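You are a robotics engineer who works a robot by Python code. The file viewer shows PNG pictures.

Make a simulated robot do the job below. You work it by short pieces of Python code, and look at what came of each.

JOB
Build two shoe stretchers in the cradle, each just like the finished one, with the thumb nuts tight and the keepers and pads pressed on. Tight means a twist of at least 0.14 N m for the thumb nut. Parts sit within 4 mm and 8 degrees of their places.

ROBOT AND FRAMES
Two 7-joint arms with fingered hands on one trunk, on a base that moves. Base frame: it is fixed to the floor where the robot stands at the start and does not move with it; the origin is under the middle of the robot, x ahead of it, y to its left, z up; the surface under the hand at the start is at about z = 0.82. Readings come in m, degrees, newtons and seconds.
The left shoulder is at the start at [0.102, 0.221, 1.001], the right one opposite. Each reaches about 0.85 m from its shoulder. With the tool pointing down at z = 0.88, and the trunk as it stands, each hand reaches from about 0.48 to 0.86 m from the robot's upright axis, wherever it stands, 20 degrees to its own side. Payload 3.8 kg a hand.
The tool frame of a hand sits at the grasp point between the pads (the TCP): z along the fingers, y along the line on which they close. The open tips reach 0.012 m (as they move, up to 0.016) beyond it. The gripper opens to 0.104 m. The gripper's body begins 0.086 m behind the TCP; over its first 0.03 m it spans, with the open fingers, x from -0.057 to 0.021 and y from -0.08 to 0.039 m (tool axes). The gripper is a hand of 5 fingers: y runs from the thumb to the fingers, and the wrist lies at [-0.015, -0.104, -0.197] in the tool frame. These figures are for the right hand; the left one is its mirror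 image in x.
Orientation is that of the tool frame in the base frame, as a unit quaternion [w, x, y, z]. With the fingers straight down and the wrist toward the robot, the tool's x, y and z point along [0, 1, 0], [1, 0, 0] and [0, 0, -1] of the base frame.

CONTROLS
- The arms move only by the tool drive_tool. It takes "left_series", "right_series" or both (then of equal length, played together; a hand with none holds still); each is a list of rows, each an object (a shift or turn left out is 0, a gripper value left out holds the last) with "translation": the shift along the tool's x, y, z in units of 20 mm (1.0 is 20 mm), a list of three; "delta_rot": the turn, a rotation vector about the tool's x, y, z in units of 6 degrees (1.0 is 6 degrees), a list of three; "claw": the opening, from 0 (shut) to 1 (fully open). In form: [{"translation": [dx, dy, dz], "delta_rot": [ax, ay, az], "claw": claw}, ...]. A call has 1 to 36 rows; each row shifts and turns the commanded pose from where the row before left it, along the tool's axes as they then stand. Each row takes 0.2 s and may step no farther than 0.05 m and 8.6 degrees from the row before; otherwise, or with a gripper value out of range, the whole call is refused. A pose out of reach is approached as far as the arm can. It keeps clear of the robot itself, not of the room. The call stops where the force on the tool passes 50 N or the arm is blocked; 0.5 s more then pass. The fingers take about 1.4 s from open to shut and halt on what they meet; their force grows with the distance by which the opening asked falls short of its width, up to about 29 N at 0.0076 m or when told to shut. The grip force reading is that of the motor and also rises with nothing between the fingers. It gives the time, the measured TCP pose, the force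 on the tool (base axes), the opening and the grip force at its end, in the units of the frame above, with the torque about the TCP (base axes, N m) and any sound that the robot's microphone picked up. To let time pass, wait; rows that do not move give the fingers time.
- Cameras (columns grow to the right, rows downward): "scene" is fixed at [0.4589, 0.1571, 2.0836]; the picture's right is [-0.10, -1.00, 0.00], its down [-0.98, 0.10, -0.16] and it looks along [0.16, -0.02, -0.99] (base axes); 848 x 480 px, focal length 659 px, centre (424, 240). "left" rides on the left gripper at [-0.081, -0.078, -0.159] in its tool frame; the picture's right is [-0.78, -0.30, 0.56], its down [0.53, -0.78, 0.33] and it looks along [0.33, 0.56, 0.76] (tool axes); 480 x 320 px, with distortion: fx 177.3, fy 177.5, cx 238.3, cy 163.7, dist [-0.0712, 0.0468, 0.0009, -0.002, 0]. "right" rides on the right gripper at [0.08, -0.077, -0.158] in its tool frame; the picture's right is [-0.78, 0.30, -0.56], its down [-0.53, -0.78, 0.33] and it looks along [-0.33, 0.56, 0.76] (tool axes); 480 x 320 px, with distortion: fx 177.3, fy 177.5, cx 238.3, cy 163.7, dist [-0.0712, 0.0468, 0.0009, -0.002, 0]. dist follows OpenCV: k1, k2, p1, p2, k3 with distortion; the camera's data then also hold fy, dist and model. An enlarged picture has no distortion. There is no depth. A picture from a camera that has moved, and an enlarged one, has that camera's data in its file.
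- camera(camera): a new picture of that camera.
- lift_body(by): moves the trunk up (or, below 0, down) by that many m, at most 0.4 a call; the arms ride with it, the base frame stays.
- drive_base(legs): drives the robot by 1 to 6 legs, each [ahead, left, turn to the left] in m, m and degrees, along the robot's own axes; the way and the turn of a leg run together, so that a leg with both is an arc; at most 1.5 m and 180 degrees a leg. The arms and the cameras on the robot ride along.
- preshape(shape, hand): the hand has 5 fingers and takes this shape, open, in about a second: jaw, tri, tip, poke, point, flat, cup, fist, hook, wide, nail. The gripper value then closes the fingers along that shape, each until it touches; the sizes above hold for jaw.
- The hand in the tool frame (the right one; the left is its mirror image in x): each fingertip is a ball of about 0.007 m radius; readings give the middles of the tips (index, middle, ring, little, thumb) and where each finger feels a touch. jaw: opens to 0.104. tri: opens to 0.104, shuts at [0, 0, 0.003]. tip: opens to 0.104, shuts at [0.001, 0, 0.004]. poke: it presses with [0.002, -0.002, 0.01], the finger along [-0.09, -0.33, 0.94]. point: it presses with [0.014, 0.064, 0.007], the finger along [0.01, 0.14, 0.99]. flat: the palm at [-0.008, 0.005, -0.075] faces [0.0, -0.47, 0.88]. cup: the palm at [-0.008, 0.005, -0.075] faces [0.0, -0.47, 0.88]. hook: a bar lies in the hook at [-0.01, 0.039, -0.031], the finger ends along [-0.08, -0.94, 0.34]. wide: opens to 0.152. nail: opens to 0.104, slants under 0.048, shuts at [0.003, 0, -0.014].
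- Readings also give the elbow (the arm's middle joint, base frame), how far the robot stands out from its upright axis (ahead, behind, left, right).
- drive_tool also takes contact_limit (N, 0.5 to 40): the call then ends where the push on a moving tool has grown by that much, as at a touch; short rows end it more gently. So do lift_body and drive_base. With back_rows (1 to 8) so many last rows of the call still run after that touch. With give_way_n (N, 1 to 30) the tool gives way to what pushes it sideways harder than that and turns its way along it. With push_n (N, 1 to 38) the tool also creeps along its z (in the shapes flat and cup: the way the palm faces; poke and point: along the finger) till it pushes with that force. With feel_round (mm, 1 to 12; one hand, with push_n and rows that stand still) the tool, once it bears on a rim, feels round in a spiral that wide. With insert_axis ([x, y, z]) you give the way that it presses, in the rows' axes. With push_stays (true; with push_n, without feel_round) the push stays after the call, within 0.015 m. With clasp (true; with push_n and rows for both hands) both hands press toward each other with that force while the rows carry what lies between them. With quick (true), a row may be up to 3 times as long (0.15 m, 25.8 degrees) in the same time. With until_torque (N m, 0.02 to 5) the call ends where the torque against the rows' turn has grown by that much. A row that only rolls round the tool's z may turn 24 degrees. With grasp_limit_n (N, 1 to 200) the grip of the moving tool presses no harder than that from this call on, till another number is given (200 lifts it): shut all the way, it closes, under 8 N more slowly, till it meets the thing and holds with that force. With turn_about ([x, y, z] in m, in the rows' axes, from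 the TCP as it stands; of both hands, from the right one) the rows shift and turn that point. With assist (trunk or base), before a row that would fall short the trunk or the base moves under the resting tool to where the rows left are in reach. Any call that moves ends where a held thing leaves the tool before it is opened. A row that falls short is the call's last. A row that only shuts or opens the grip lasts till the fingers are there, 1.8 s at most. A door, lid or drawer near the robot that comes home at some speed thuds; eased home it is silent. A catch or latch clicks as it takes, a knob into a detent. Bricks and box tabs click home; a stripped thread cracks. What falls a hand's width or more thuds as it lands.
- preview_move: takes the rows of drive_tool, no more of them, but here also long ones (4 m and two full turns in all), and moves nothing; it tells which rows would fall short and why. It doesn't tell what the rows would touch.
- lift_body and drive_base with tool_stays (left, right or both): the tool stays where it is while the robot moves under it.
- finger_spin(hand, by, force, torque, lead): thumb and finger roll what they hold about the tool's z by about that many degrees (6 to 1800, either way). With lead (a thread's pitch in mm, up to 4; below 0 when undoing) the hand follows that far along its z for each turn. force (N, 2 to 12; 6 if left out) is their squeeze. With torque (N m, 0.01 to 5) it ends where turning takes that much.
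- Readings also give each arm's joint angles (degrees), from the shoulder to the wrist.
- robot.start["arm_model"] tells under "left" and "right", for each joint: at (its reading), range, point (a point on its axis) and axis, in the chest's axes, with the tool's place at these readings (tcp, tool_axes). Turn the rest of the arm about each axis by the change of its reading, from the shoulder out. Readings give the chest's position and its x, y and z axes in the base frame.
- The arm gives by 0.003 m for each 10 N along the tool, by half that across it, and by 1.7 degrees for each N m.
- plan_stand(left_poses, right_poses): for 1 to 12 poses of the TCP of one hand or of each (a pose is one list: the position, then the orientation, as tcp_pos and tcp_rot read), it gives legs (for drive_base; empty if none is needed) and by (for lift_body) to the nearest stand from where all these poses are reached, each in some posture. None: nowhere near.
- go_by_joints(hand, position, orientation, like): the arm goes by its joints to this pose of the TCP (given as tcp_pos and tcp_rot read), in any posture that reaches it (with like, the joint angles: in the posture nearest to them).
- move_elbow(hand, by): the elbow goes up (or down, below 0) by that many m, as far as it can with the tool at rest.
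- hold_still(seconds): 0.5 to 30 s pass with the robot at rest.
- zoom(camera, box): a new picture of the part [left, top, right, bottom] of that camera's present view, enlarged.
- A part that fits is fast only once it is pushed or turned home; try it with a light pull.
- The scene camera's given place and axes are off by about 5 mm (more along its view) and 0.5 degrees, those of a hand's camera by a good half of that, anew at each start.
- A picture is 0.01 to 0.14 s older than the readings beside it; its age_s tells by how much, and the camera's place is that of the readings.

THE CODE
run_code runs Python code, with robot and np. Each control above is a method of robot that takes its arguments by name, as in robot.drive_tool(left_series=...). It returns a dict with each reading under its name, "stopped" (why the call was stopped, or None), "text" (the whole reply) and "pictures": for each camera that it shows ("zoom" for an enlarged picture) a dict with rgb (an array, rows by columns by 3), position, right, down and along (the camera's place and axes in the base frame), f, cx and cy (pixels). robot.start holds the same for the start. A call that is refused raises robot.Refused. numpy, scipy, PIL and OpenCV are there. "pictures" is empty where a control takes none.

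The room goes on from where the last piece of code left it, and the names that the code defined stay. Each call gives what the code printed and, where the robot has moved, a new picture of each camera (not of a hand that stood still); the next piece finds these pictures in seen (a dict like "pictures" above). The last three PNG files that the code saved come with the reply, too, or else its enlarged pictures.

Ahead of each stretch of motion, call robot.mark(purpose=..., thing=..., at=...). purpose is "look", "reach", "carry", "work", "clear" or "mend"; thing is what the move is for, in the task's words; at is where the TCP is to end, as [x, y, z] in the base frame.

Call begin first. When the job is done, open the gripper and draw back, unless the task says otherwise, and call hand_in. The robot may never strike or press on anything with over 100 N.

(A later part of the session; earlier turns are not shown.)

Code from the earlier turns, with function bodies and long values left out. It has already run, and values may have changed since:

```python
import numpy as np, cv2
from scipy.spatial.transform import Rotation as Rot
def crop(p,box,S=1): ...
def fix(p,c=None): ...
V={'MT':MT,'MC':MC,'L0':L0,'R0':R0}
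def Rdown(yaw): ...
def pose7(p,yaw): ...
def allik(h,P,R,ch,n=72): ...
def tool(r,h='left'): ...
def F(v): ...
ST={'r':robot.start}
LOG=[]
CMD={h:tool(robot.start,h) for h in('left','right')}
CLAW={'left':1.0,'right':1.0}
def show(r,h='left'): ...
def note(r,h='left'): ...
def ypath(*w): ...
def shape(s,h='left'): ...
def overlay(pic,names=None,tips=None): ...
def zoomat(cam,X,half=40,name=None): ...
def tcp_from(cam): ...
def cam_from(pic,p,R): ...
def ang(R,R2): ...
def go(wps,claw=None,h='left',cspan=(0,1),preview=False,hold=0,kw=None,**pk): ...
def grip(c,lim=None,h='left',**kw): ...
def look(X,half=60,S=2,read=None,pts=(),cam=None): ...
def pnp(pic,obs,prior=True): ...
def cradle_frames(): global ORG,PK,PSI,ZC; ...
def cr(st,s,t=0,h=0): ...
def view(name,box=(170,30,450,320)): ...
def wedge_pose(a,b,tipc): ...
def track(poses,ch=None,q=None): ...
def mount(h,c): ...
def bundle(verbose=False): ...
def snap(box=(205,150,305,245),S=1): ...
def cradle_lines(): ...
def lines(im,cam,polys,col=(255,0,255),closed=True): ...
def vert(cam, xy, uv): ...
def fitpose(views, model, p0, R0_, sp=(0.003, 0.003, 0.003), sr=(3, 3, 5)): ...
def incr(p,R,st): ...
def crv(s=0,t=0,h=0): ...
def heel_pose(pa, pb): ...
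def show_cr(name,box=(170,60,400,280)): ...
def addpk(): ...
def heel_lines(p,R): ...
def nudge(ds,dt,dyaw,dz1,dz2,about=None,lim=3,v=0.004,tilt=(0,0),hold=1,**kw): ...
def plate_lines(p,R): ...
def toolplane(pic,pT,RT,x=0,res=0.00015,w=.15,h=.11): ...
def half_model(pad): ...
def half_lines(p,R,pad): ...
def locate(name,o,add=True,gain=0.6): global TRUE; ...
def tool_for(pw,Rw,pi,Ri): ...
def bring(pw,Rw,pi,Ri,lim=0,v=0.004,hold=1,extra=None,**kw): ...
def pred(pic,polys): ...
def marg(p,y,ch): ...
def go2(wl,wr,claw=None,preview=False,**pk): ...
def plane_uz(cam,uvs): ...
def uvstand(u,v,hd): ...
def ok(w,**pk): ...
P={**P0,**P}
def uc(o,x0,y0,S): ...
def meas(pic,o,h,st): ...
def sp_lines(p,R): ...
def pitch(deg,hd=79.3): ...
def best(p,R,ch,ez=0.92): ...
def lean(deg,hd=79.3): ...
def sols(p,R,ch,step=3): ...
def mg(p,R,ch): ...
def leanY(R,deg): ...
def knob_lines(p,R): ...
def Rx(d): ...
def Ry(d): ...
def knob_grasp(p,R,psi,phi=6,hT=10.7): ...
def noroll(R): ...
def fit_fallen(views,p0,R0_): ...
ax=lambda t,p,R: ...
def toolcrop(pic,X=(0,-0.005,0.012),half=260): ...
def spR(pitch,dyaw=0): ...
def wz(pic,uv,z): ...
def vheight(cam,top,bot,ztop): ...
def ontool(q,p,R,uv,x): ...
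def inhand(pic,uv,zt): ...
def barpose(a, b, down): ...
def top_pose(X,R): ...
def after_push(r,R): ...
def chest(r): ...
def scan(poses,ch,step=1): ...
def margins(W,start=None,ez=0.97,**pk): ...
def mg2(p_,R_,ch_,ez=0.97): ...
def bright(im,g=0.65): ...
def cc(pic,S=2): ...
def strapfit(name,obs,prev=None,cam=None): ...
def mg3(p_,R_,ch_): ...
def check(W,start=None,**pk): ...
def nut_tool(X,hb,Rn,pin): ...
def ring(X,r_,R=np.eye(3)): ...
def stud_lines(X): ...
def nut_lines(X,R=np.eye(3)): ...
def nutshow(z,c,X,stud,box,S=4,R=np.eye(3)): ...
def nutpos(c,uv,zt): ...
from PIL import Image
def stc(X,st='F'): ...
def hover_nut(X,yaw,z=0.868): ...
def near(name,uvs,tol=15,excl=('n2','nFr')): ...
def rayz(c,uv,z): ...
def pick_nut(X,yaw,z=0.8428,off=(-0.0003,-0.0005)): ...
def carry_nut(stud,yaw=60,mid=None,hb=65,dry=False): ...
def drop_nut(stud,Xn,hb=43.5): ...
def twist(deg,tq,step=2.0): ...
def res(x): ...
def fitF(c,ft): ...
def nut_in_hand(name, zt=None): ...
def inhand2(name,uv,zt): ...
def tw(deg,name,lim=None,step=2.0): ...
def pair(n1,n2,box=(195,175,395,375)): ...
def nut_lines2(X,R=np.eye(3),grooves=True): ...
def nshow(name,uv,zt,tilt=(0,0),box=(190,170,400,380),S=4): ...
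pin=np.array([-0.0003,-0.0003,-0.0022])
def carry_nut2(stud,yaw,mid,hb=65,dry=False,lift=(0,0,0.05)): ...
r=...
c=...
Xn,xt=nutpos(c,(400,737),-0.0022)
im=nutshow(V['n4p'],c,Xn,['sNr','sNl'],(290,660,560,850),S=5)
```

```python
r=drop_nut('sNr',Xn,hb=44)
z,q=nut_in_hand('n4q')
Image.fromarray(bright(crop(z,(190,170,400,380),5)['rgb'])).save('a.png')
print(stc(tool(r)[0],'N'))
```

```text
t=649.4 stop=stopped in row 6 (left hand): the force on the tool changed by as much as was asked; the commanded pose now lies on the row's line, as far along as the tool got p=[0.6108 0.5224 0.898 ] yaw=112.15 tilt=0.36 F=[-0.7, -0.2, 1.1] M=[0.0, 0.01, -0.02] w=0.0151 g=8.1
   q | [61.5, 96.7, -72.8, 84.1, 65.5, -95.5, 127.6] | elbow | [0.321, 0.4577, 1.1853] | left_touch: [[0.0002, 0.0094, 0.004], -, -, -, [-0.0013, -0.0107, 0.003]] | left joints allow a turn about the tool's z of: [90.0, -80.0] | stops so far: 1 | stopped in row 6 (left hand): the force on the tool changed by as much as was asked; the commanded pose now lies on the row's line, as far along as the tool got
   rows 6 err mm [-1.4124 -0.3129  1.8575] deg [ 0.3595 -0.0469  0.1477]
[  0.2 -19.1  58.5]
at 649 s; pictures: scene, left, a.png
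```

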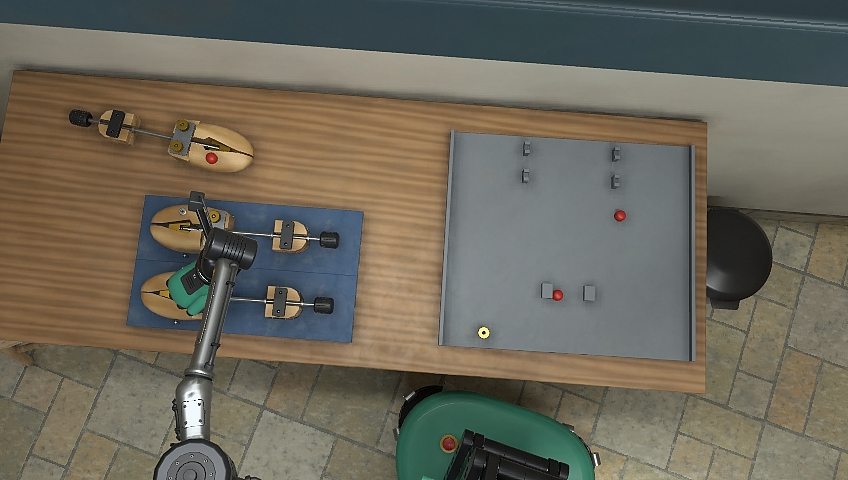

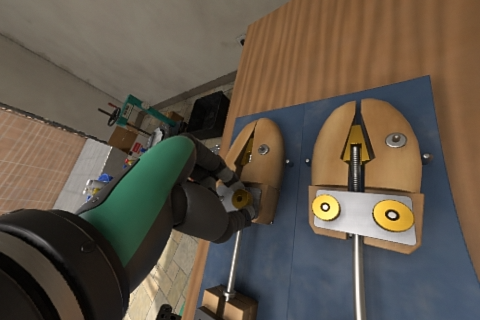

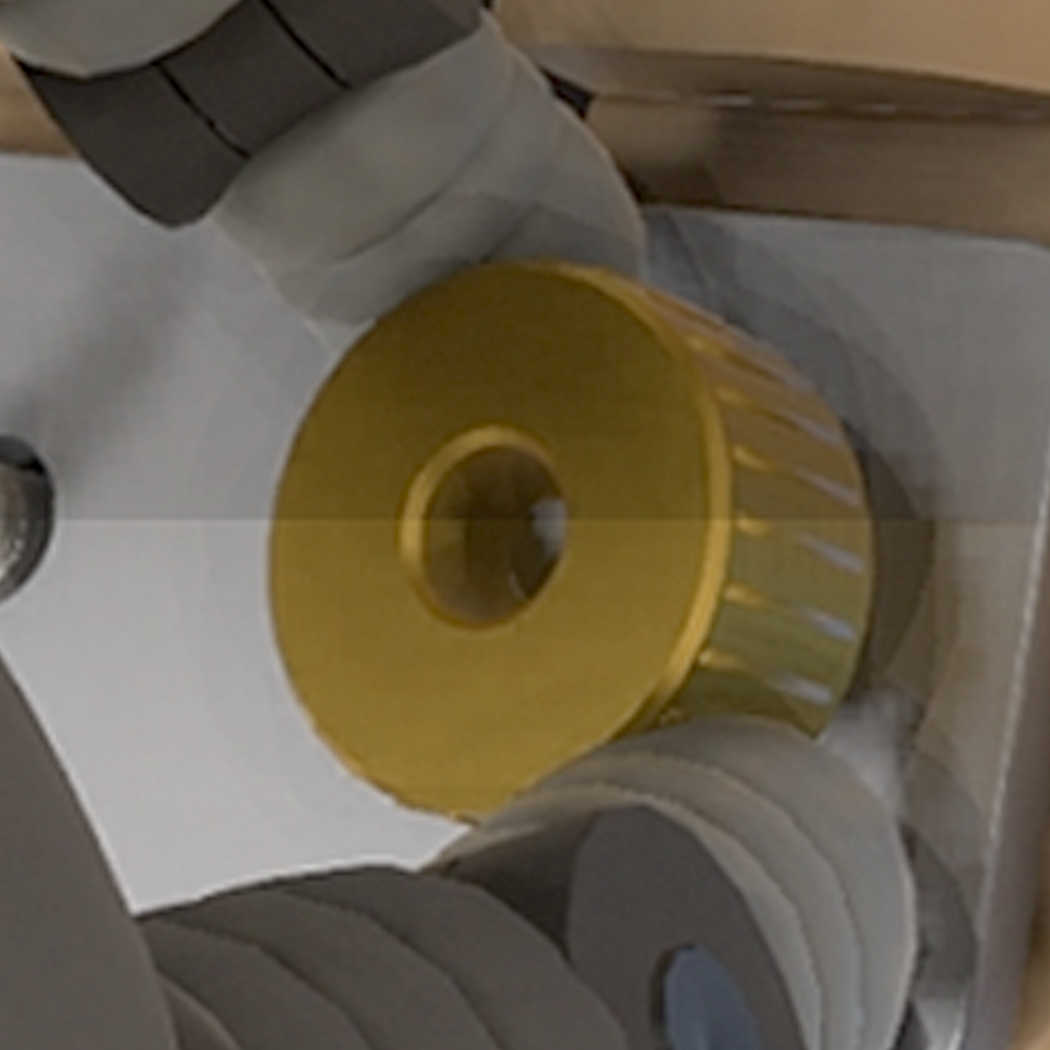

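```python
p0,R0_=CMD['left']
robot.mark(purpose='work', thing='thumb nut', at=list(map(float,p0-[0,0,0.003])))
r=robot.finger_spin(hand='left', by=1800, lead=1.0, force=10, torque=0.05)
note(r); print(r['left_fingertips']); print(r['text'].split('stops so far')[1])
z,q=nut_in_hand('n4s2')
Image.fromarray(bright(crop(z,(190,170,400,380),5)['rgb'])).save('a.png')
```

```text
t=699.0 stop=the twist at the wrist rose to the torque asked for p=[0.6124 0.5218 0.8961] yaw=112.15 tilt=0.23 F=[0.7, 0.5, -0.2] M=[0.01, -0.04, -0.01] w=0.0217 g=0.0
   q | [61.3, 96.4, -73.0, 83.9, 65.6, -95.2, 127.8] | elbow | [0.3212, 0.4562, 1.1838] | stops so far: 1 | fingers rolled: 1030.0 | strokes: 25 | stopped: the twist at the wrist rose to the torque asked for
[[-0.0073, 0.0164, 0.0037], [0.0086, -0.0027, -0.0511], [0.025, -0.0051, -0.0592], [0.0376, -0.007, -0.0654], [0.0065, -0.0186, 0.0031]]
: 1
fingers rolled: 1030.0
strokes: 25
stopped: the twist at the wrist rose to the torque asked for
at 699 s; pictures: scene, left, a.png
```

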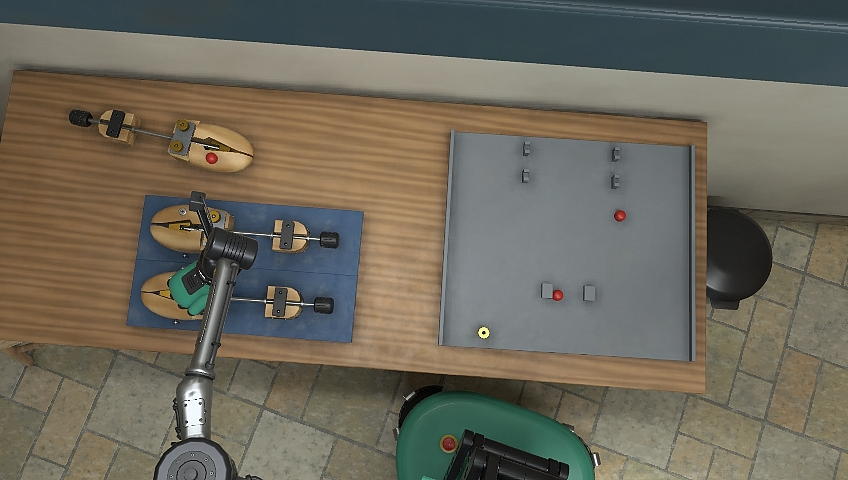

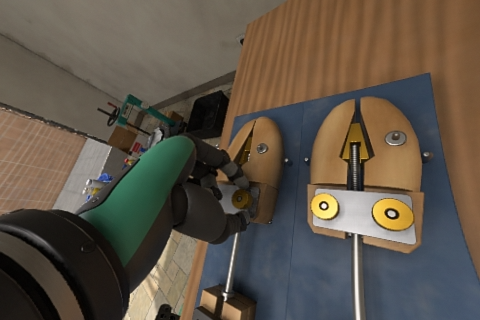

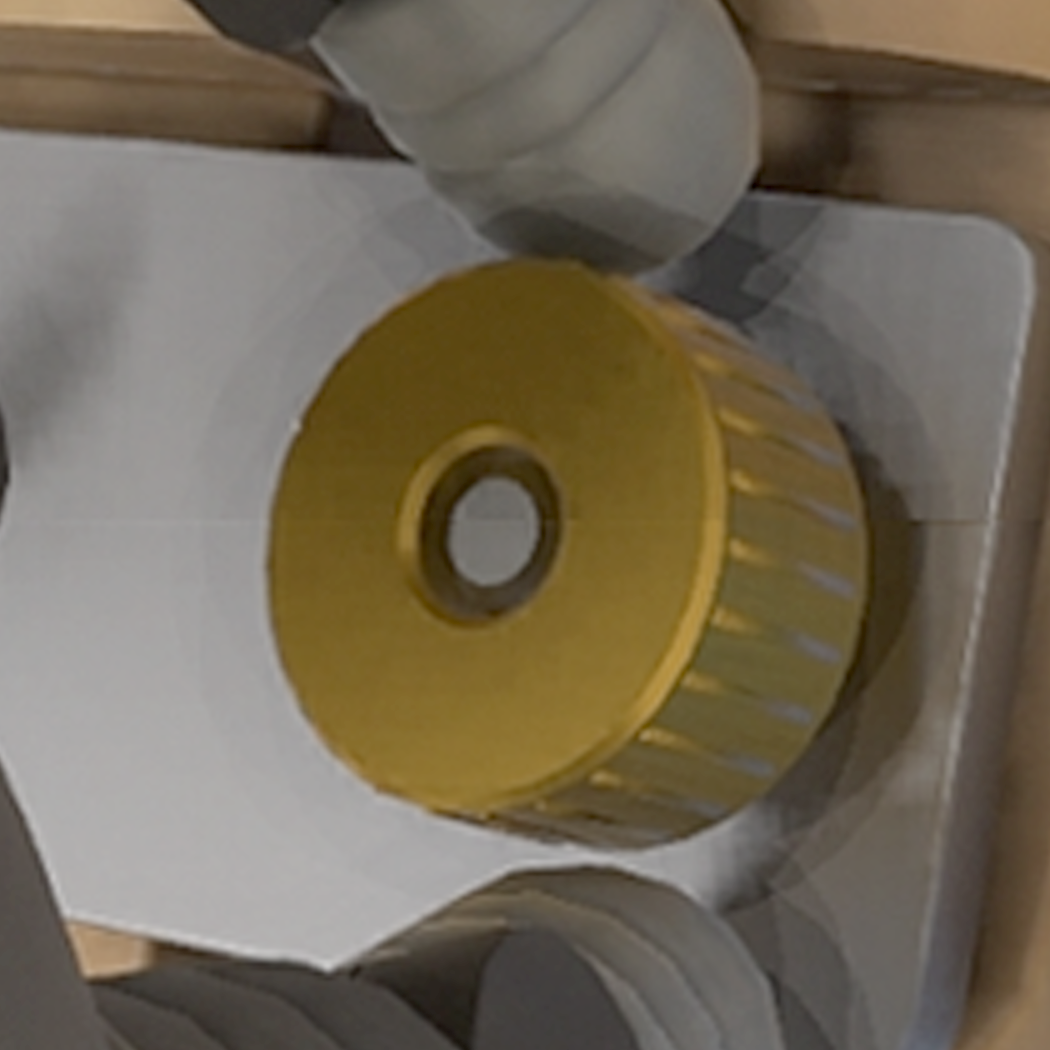

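```python
print(inhand2('n4s2',(286.4,275.6),-0.0016))
p,R=tool(ST['r']); CMD['left']=(p,Rdown(112))
r=robot.drive_tool(left_series=[{'claw':0.27},{'translation':[-0.0003/0.02,0.0003/0.02,0.001/0.02]}]); CLAW['left']=0.27; note(r); print(r['left_fingertips'])
z,q=nut_in_hand('n4t')
Image.fromarray(bright(crop(z,(190,170,400,380),5)['rgb'])).save('a.png')
```

```text
[-0.232   0.3266 -1.6   ]
t=700.1 stop=None p=[0.6111 0.522  0.8947] yaw=112.15 tilt=0.36 F=[0.5, -0.6, 0.8] M=[0.02, 0.03, 0.02] w=0.0293 g=0.0
   q | [61.3, 96.3, -73.0, 83.7, 65.6, -95.0, 127.7] | elbow | [0.3233, 0.4526, 1.1863] | left_touch: [[-0.0027, 0.0236, 0.0084], -, -, -, -] | left joints allow a turn about the tool's z of: [90.0, -70.0] | stops so far: 1
[[-0.0001, 0.0194, 0.0031], [0.0081, -0.0033, -0.0468], [0.025, -0.0071, -0.0553], [0.0356, -0.0088, -0.0617], [0.0008, -0.0222, 0.0035]]
at 700 s; pictures: scene, left, a.png
```

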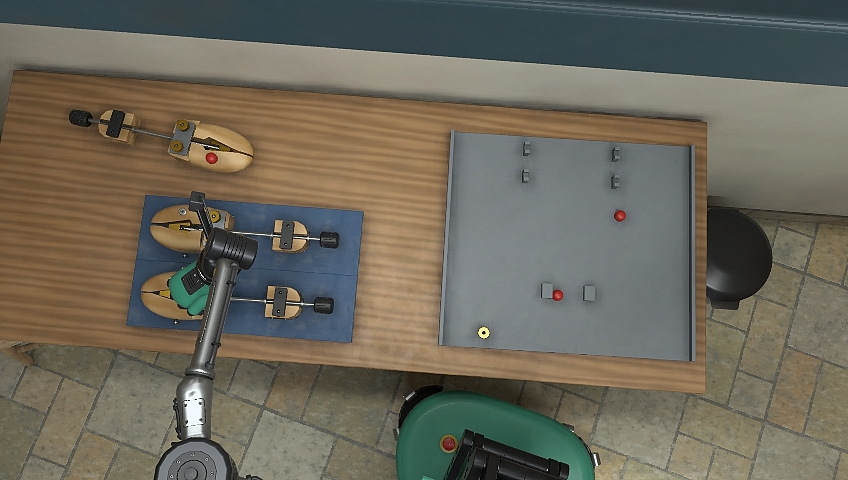

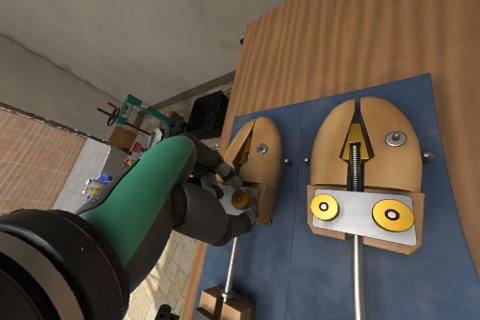

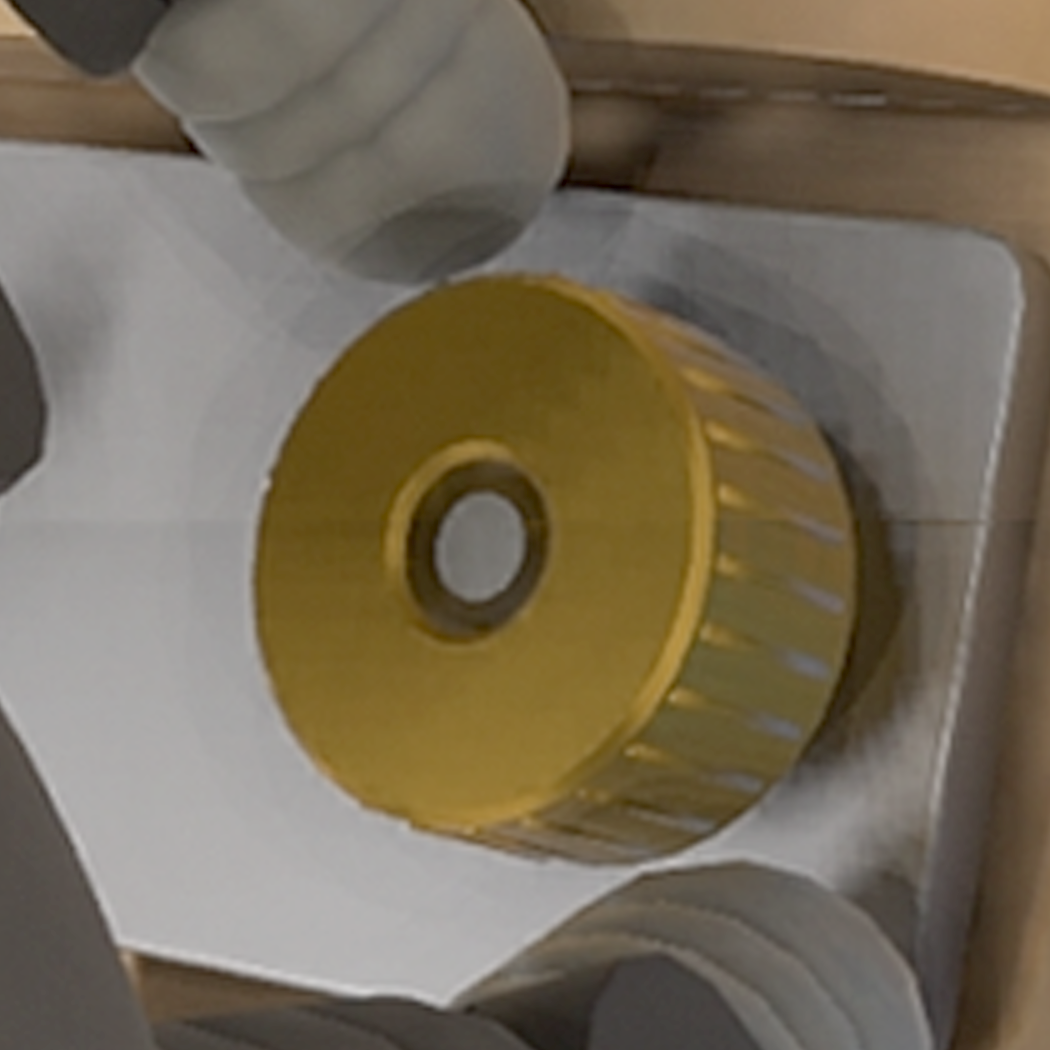

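```python
CMD['left']=(tool(ST['r'])[0],Rdown(112))
r=robot.drive_tool(left_series=[{'claw':0.0},{}],grasp_limit_n=24); CLAW['left']=0; note(r); print(r['left_fingertips'])
z,q=nut_in_hand('n4u')
if np.linalg.norm(r['left_mean force'])<1.5:
    r=tw(20,'n4v'); pair('n4u','n4v')
```

```text
t=701.8 stop=None p=[0.6115 0.5219 0.8944] yaw=112.15 tilt=0.36 F=[1.1, -0.3, 0.3] M=[0.0, 0.0, -0.01] w=0.0151 g=24.2
   q | [61.3, 96.4, -73.0, 83.8, 65.5, -95.0, 127.8] | elbow | [0.3233, 0.4526, 1.1863] | left_mean force: [-0.03, -0.33, 0.35] | left_touch: [[0.0, 0.0087, 0.0027], -, -, -, [0.0001, -0.0109, 0.0033]] | right_mean force: [-0.01, 0.15, -0.15] | left joints allow a turn about the tool's z of: [90.0, -70.0] | stops so far: 1
[[-0.0013, 0.0125, 0.0028], [0.0081, -0.0025, -0.055], [0.0236, -0.0073, -0.0626], [0.0355, -0.0073, -0.0679], [0.0006, -0.0148, 0.0026]]
t=704.2 stop=None p=[0.6111 0.5221 0.8942] yaw=92.29 tilt=0.49 F=[-0.8, 0.2, 0.5] M=[0.02, 0.01, 0.06] w=0.0151 g=23.6
   q | [59.2, 103.7, -75.0, 93.7, 61.4, -82.5, 116.6] | elbow | [0.297, 0.4663, 1.2087] | left_touch: [[-0.0011, 0.0102, 0.0033], -, -, -, [-0.0033, -0.0103, 0.0018]] | left joints allow a turn about the tool's z of: [70.0, -90.0] | stops so far: 1
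   tips [-0.0013, 0.0125, 0.0028] [-0.0027, -0.0146, 0.0016]
at 704 s; pictures: scene, left, a.png
```

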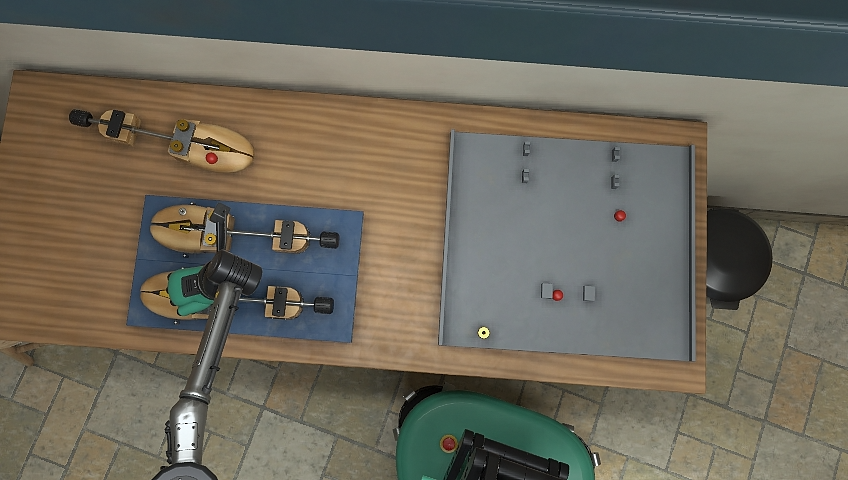

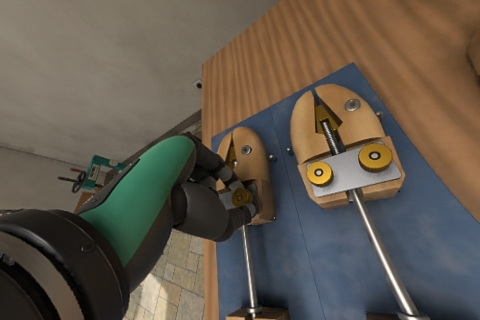

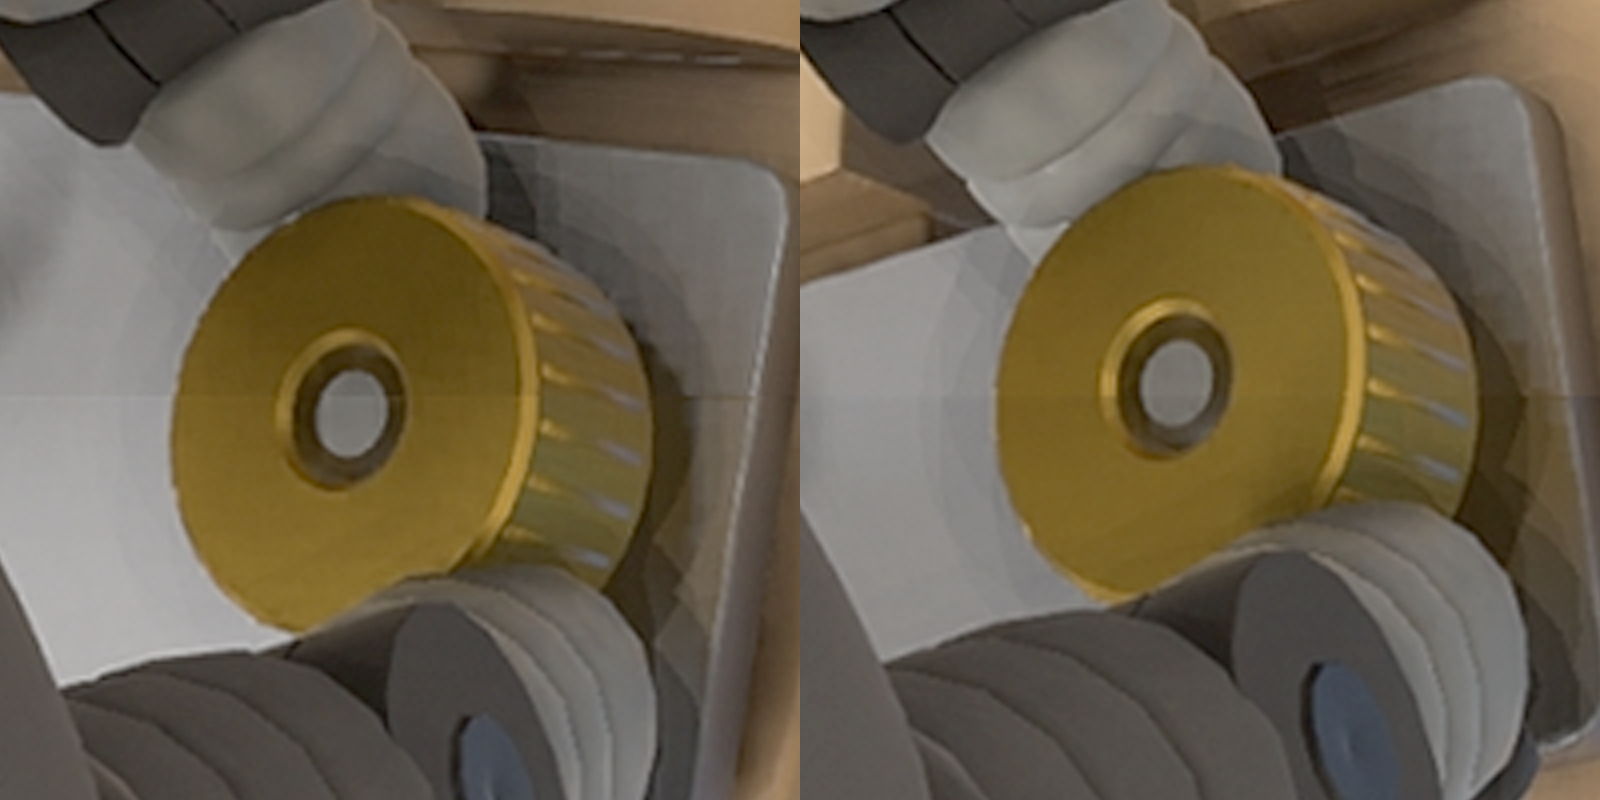

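```python
r=tw(10,'n4w'); pair('n4v','n4w')
```

```text
t=705.4 stop=None p=[0.6111 0.5219 0.8943] yaw=82.43 tilt=0.26 F=[-0.1, -0.4, 0.4] M=[0.07, -0.01, 0.05] w=0.0149 g=24.1
   q | [58.5, 107.1, -76.1, 97.2, 59.9, -75.5, 110.2] | elbow | [0.2815, 0.4667, 1.216] | left_touch: [[-0.0012, 0.01, 0.0032], -, -, -, [-0.0019, -0.0098, 0.002]] | left joints allow a turn about the tool's z of: [60.0, -100.0] | stops so far: 1
   tips [-0.0005, 0.0139, 0.0029] [-0.0023, -0.015, 0.0023]
at 705 s; pictures: scene, left, a.png
```

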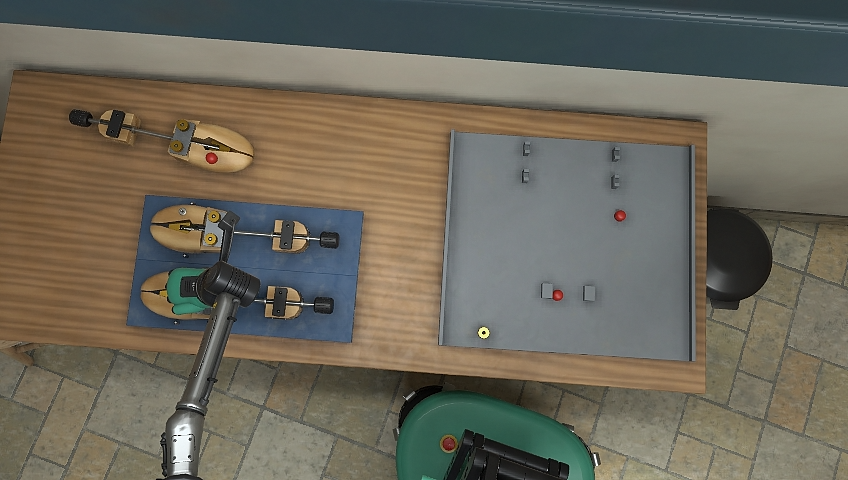

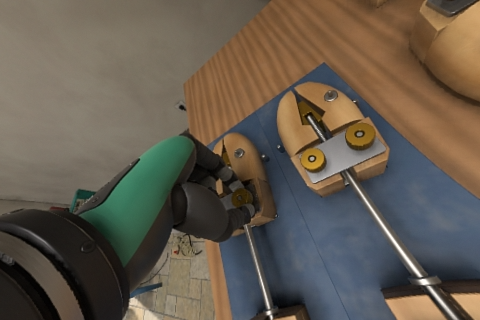

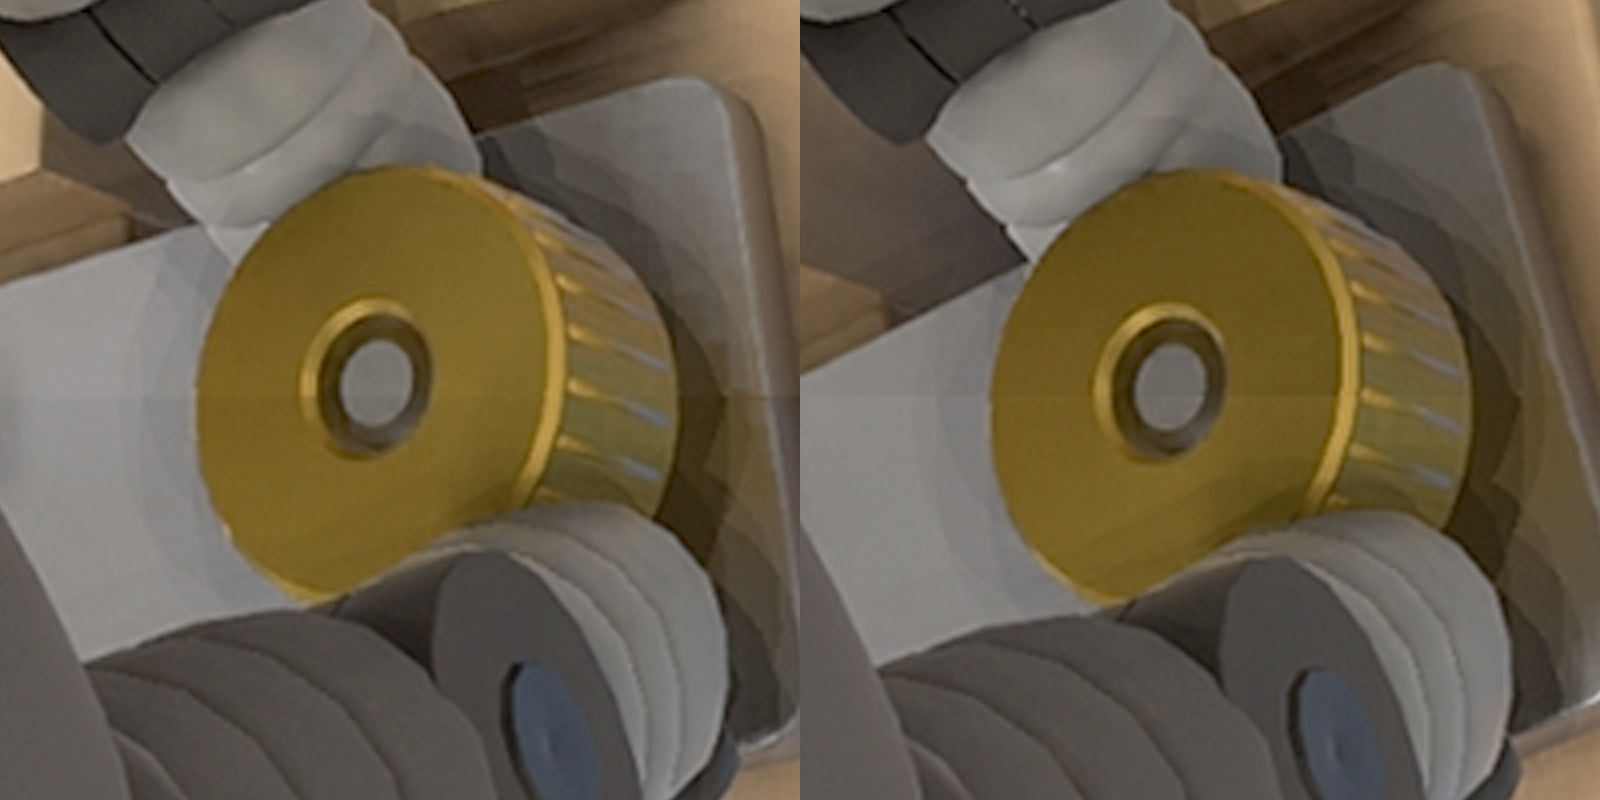

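```python
r=tw(24,'n4x',step=3); pair('n4w','n4x')
```

```text
t=707.4 stop=None p=[0.6112 0.5216 0.8945] yaw=58.31 tilt=0.23 F=[1.1, -0.1, -0.1] M=[0.04, 0.0, 0.13] w=0.015 g=23.9
   q | [57.1, 114.6, -79.5, 102.7, 57.5, -56.4, 93.2] | elbow | [0.2506, 0.471, 1.2426] | left_touch: [[-0.0012, 0.0099, 0.0037], -, -, -, [-0.0003, -0.0093, 0.002]] | left joints allow a turn about the tool's z of: [40.0, -130.0] | stops so far: 1
   tips [-0.0009, 0.0141, 0.0043] [-0.0011, -0.0151, 0.003]
at 707 s; pictures: scene, left, a.png
```

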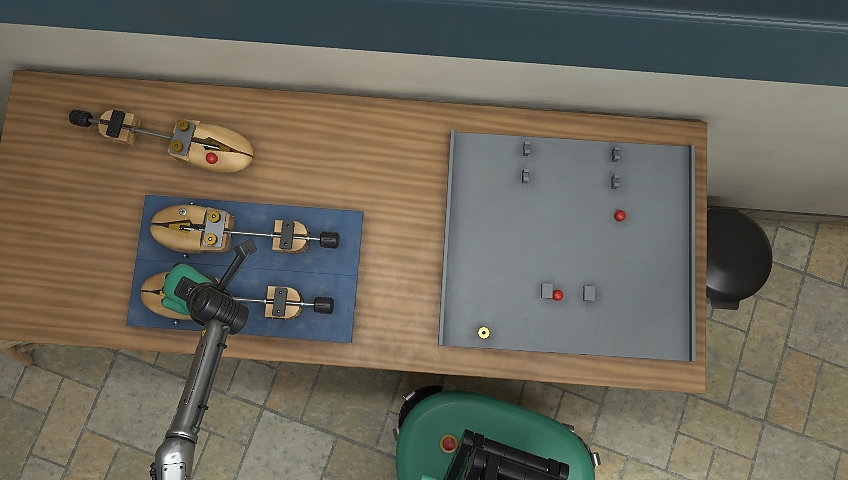

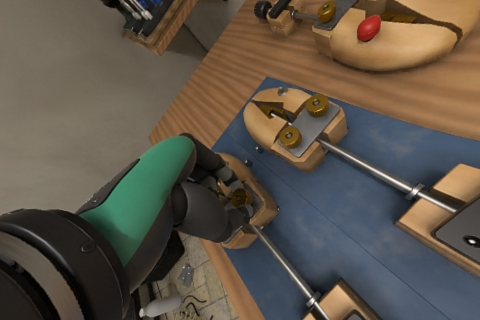

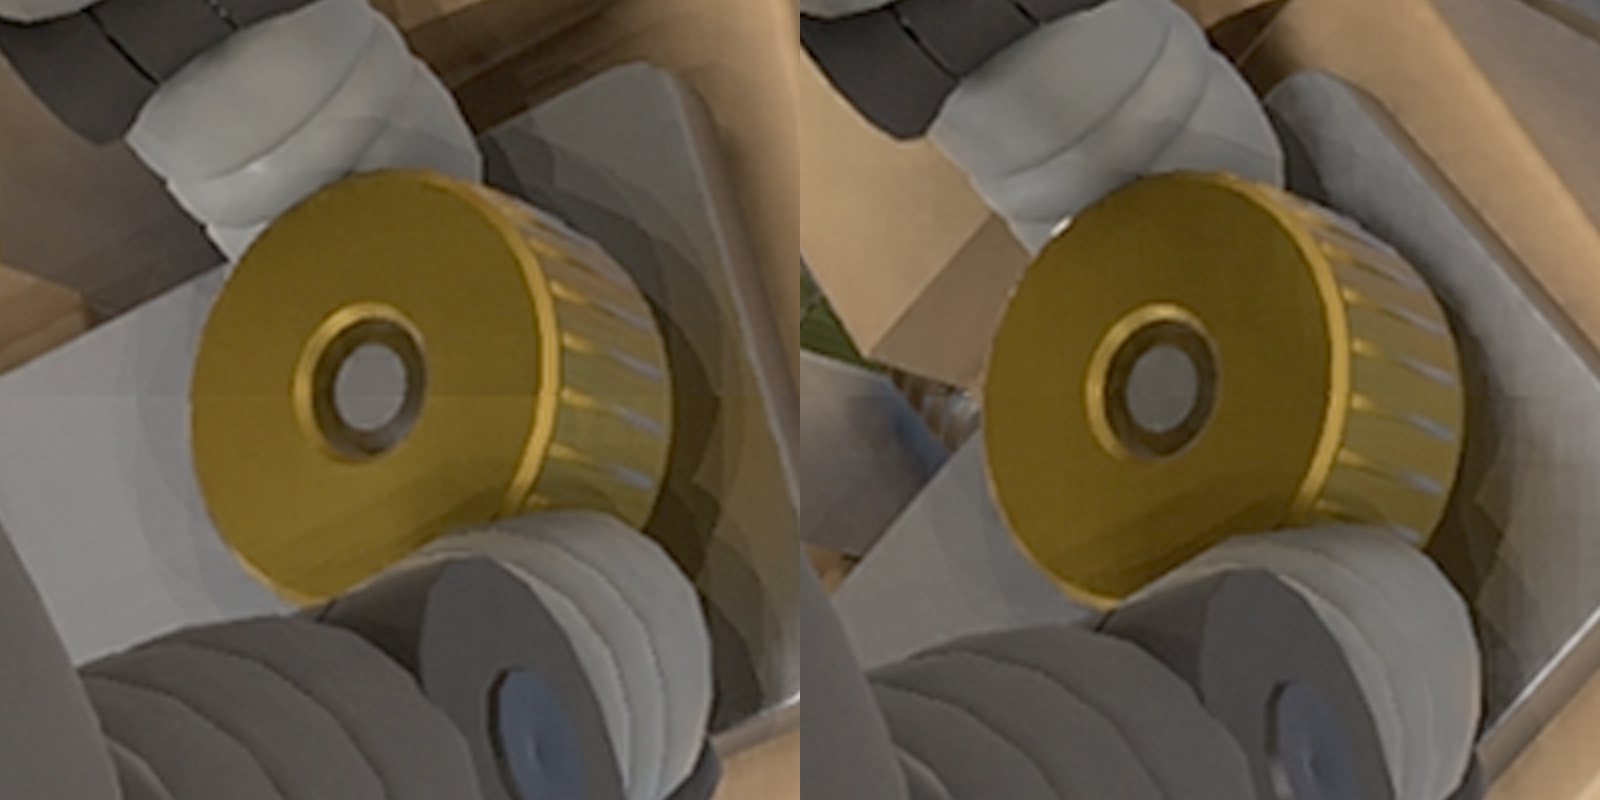

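```python
r=tw(20,'n4y',step=2.5); pair('n4x','n4y')
```

```text
t=709.2 stop=None p=[0.6114 0.522  0.8944] yaw=38.66 tilt=0.36 F=[0.9, -1.1, 0.3] M=[0.0, -0.01, 0.15] w=0.0152 g=23.7
   q | [58.3, 118.7, -83.8, 103.0, 59.8, -39.9, 74.2] | elbow | [0.2331, 0.474, 1.2514] | left_touch: [[-0.0009, 0.0105, 0.0028], -, -, -, [-0.0002, -0.0102, 0.0019]] | left joints allow a turn about the tool's z of: [20.0, -150.0] | stops so far: 1
   tips [-0.0011, 0.0144, 0.0029] [-0.0011, -0.0151, 0.003]
at 709 s; pictures: scene, left, a.png
```

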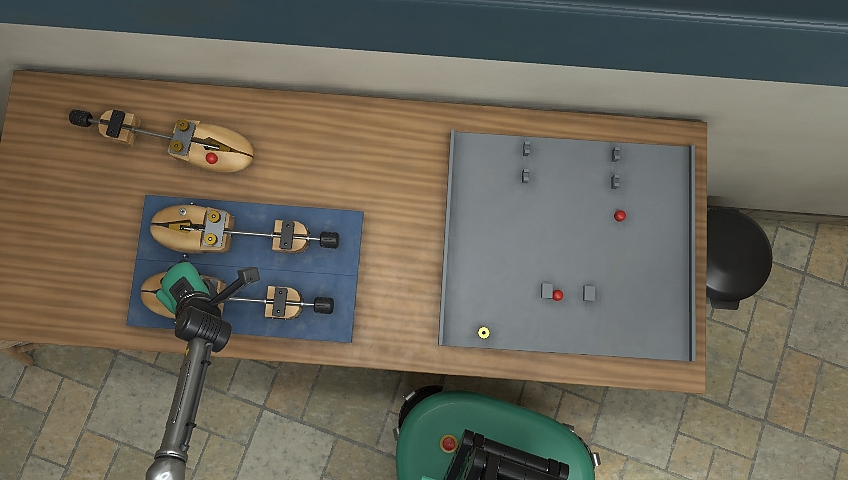

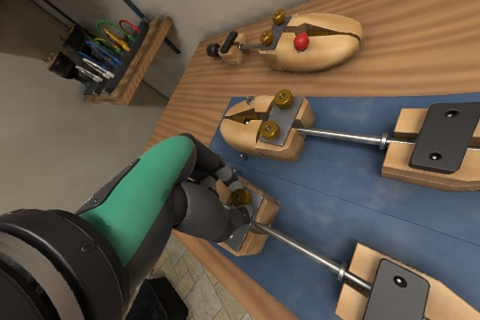

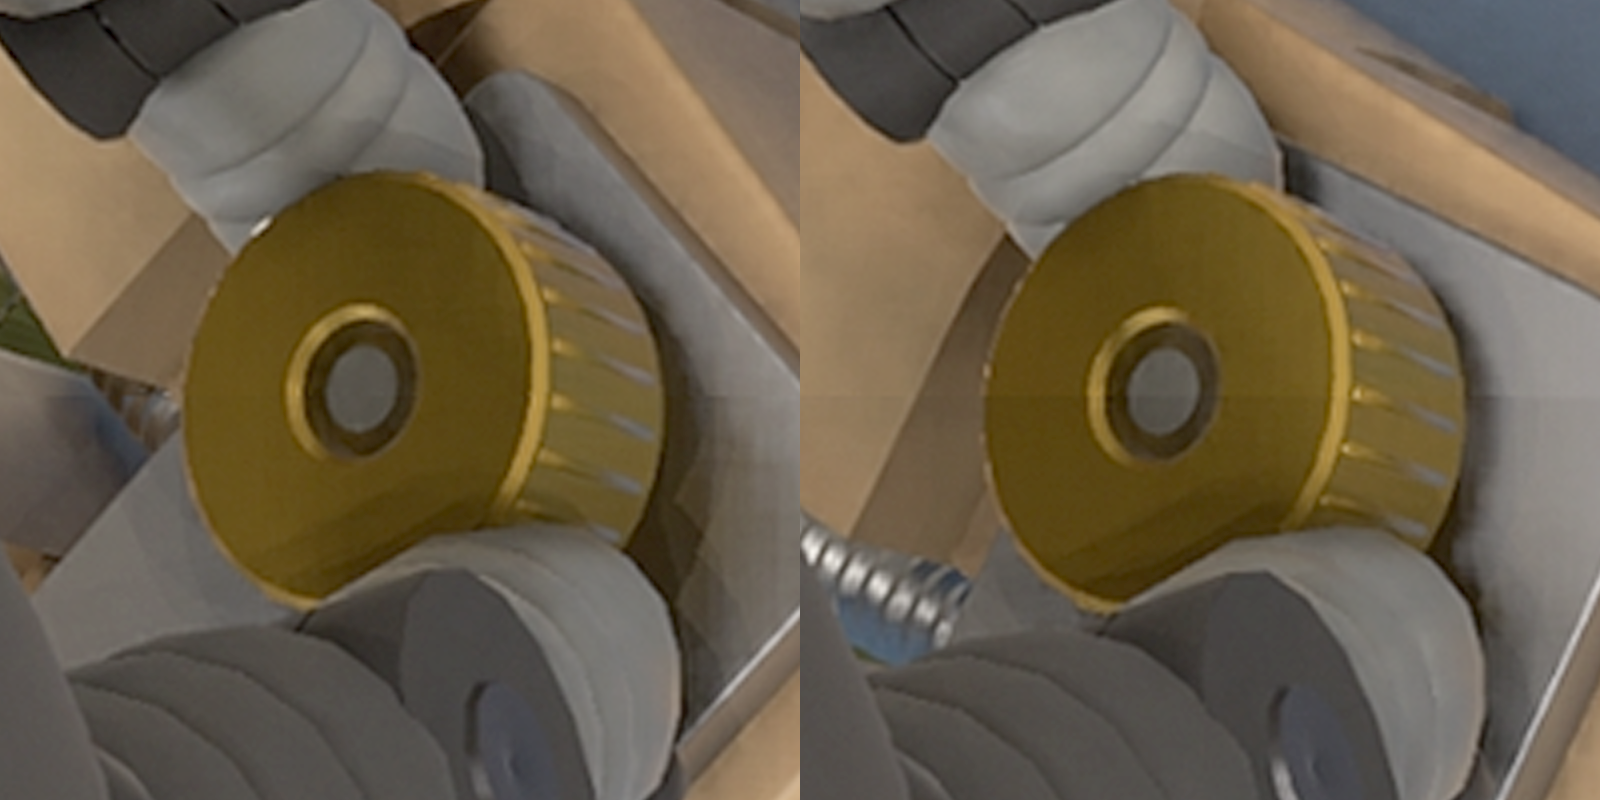

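```python
pv=robot.preview_move(left_series=[{'delta_rot':[0,0,1.5/6]}]*18); print(pv['text'].split('\nleft fingertips at')[0])
r=tw(18,'n4z',step=1.5); pair('n4y','n4z')
```

```text
every row is in reach
t=711.9 stop=None p=[0.6116 0.523  0.895 ] yaw=20.36 tilt=0.47 F=[-0.6, -1.5, -1.0] M=[0.03, -0.02, 0.22] w=0.0151 g=24.2
   q | [55.6, 120.6, -84.9, 99.7, 76.3, -25.0, 44.6] | elbow | [0.2265, 0.472, 1.2601] | left_touch: [[-0.0014, 0.0101, 0.0028], -, -, -, [-0.0003, -0.0099, 0.0016]] | left joints allow a turn about the tool's z of: [0.0, -170.0] | stops so far: 1
   tips [-0.0011, 0.0144, 0.0029] [-0.0011, -0.0151, 0.003]
at 712 s; pictures: scene, left, a.png
```

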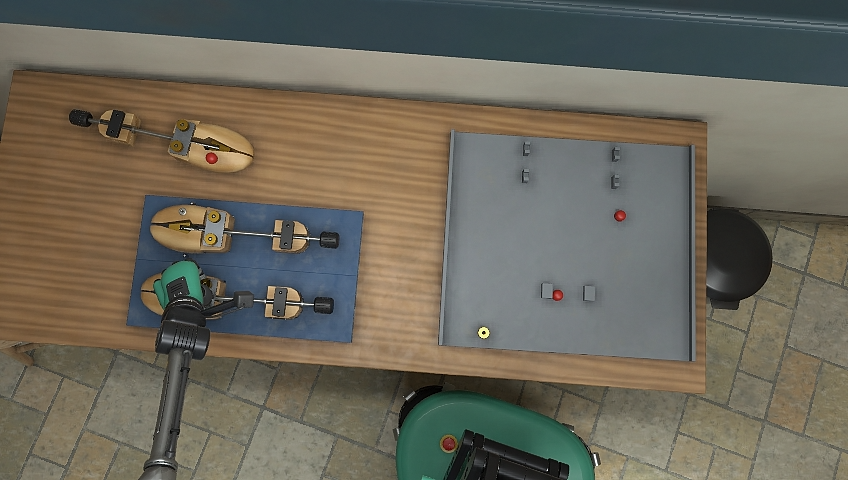

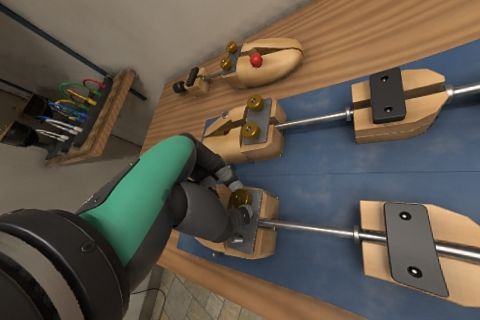

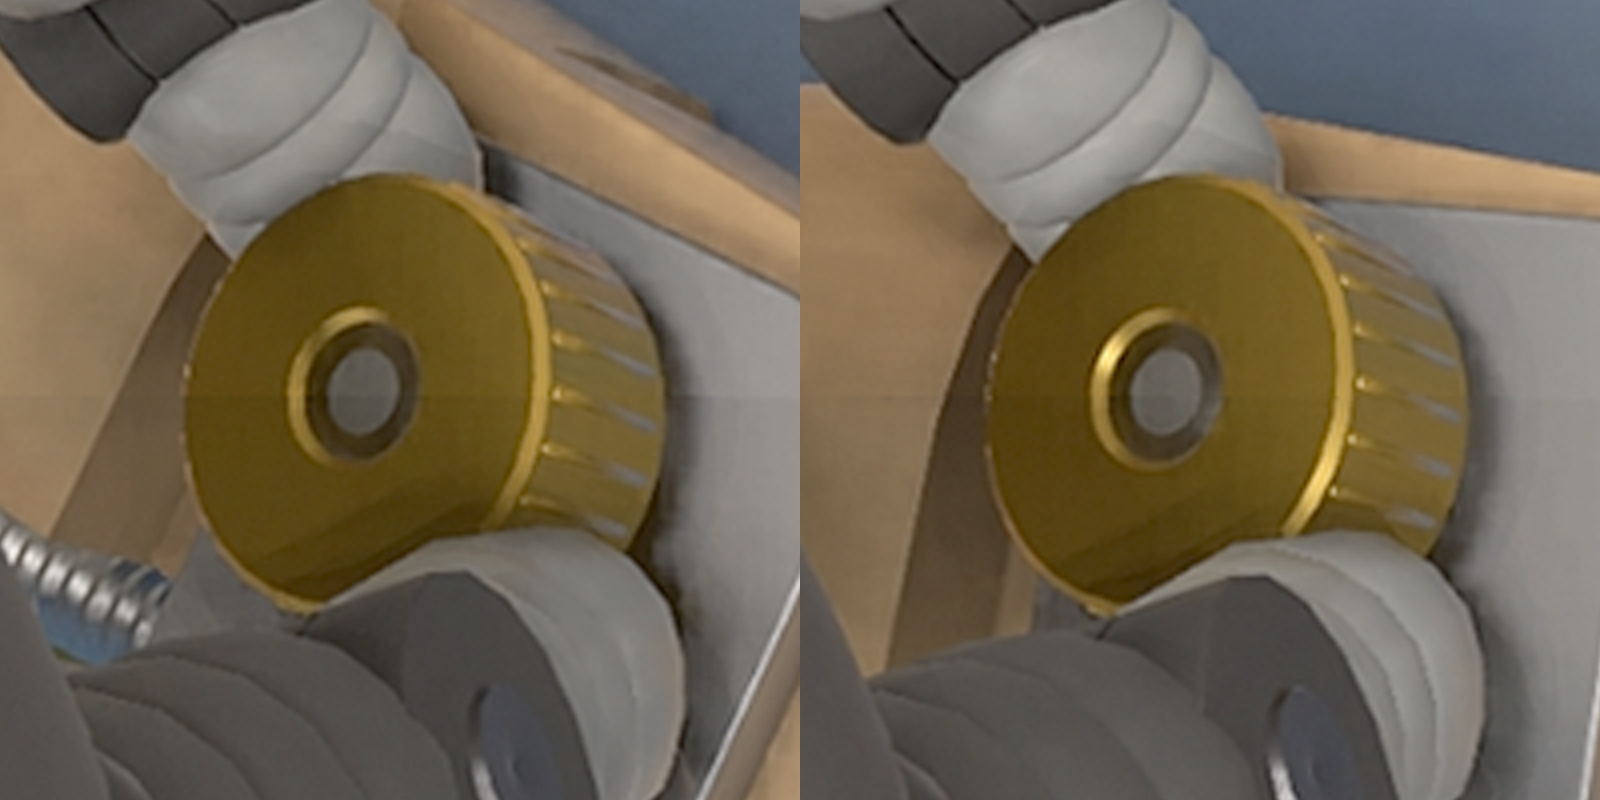

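```python
r=ST['r']; ch=chest(r)
print([(l['clock'],l['chest position'],l['chest axes'][2]) for l in LOG if 'chest position' in l][::25])
def mgs(X,z,ys,ch_):
    out=[]
    for y in ys:
        Q,E,m=allik('left',np.r_[X[:2],z],Rdown(y),ch_,180); k=(Q[:,5]<0)&(E[:,2]>1.05)&(Q[:,2]<0)&(Q[:,0]>0.3)
        out.append((y,int(m[k].max()) if k.any() else -1))
    return out
for dz in (0,0.06,0.1):
    ch2=(ch[0]+[0,0,dz],ch[1])
    print('dz',dz)
    for n,z,ys in (('n1',0.843,range(-20,61,20)),('n1',0.92,range(-20,61,20)),('sNl',0.896,range(0,121,20)),('pd1',0.83,range(-40,41,20)),('pd2',0.83,range(-40,41,20)),('padF',0.88,range(-20,101,20)),('padN',0.88,range(-20,101,20))):
        print('  ',n,z,mgs(P[n],z,ys,ch2))
```

```text
[(0.9, [0.0648, 0.0002, 1.0129], [0.3245, 0.0, 0.9459]), (45.9, [0.063, 0.0003, 1.0164], [0.32, 0.0, 0.9474]), (98.6, [0.1215, -0.0174, 1.0265], [0.2779, -0.1297, 0.9518]), (166.5, [0.1227, -0.0196, 1.0203], [0.2858, -0.1329, 0.949]), (221.7, [0.1242, -0.0185, 1.0189], [0.2868, -0.134, 0.9486]), (269.5, [0.1239, -0.0195, 1.018], [0.2885, -0.1345, 0.948]), (321.6, [0.0682, 0.0064, 1.181], [0.099, -0.0463, 0.994]), (373.2, [0.0694, 0.0061, 1.1814], [0.099, -0.046, 0.994]), (593.3, [0.0674, 0.0071, 1.1804], [0.0987, -0.046, 0.9941]), (649.4, [0.0689, 0.0066, 1.1806], [0.0993, -0.0463, 0.994])]
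dz 0
   n1 0.843 [(-20, 0), (0, 2), (20, 7), (40, 13), (60, 3)]
   n1 0.92 [(-20, -1), (0, -1), (20, 1), (40, 8), (60, 3)]
   sNl 0.896 [(0, 21), (20, 20), (40, 21), (60, 26), (80, 32), (100, 36), (120, 29)]
   pd1 0.83 [(-40, 27), (-20, 28), (0, 32), (20, 27), (40, 22)]
   pd2 0.83 [(-40, 37), (-20, 32), (0, 24), (20, 10), (40, -1)]
   padF 0.88 [(-20, -1), (0, 37), (20, 50), (40, 55), (60, 52), (80, 40), (100, -1)]
   padN 0.88 [(-20, 33), (0, 35), (20, 33), (40, 34), (60, 38), (80, 44), (100, 39)]
dz 0.06
   n1 0.843 [(-20, 8), (0, 10), (20, 14), (40, 15), (60, 5)]
   n1 0.92 [(-20, -1), (0, 1), (20, 5), (40, 12), (60, 3)]
   sNl 0.896 [(0, 28), (20, 27), (40, 28), (60, 32), (80, 38), (100, 41), (120, 32)]
   pd1 0.83 [(-40, 34), (-20, 35), (0, 34), (20, 28), (40, 22)]
   pd2 0.83 [(-40, 33), (-20, 28), (0, 18), (20, -1), (40, -1)]
   padF 0.88 [(-20, -1), (0, 25), (20, 43), (40, 48), (60, 44), (80, 30), (100, -1)]
   padN 0.88 [(-20, 14), (0, 30), (20, 40), (40, 40), (60, 44), (80, 49), (100, 42)]
dz 0.1
   n1 0.843 [(-20, 14), (0, 16), (20, 20), (40, 16), (60, 7)]
   n1 0.92 [(-20, 3), (0, 5), (20, 9), (40, 14), (60, 4)]
   sNl 0.896 [(0, 34), (20, 33), (40, 34), (60, 37), (80, 42), (100, 41), (120, 32)]
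   pd1 0.83 [(-40, 39), (-20, 40), (0, 36), (20, 30), (40, 24)]
   pd2 0.83 [(-40, 28), (-20, 23), (0, 9), (20, -1), (40, -1)]
   padF 0.88 [(-20, -1), (0, -1), (20, 34), (40, 40), (60, 36), (80, -1), (100, -1)]
   padN 0.88 [(-20, 5), (0, 15), (20, 46), (40, 46), (60, 49), (80, 54), (100, 47)]
at 712 s; pictures: none, as the robot has not moved
```

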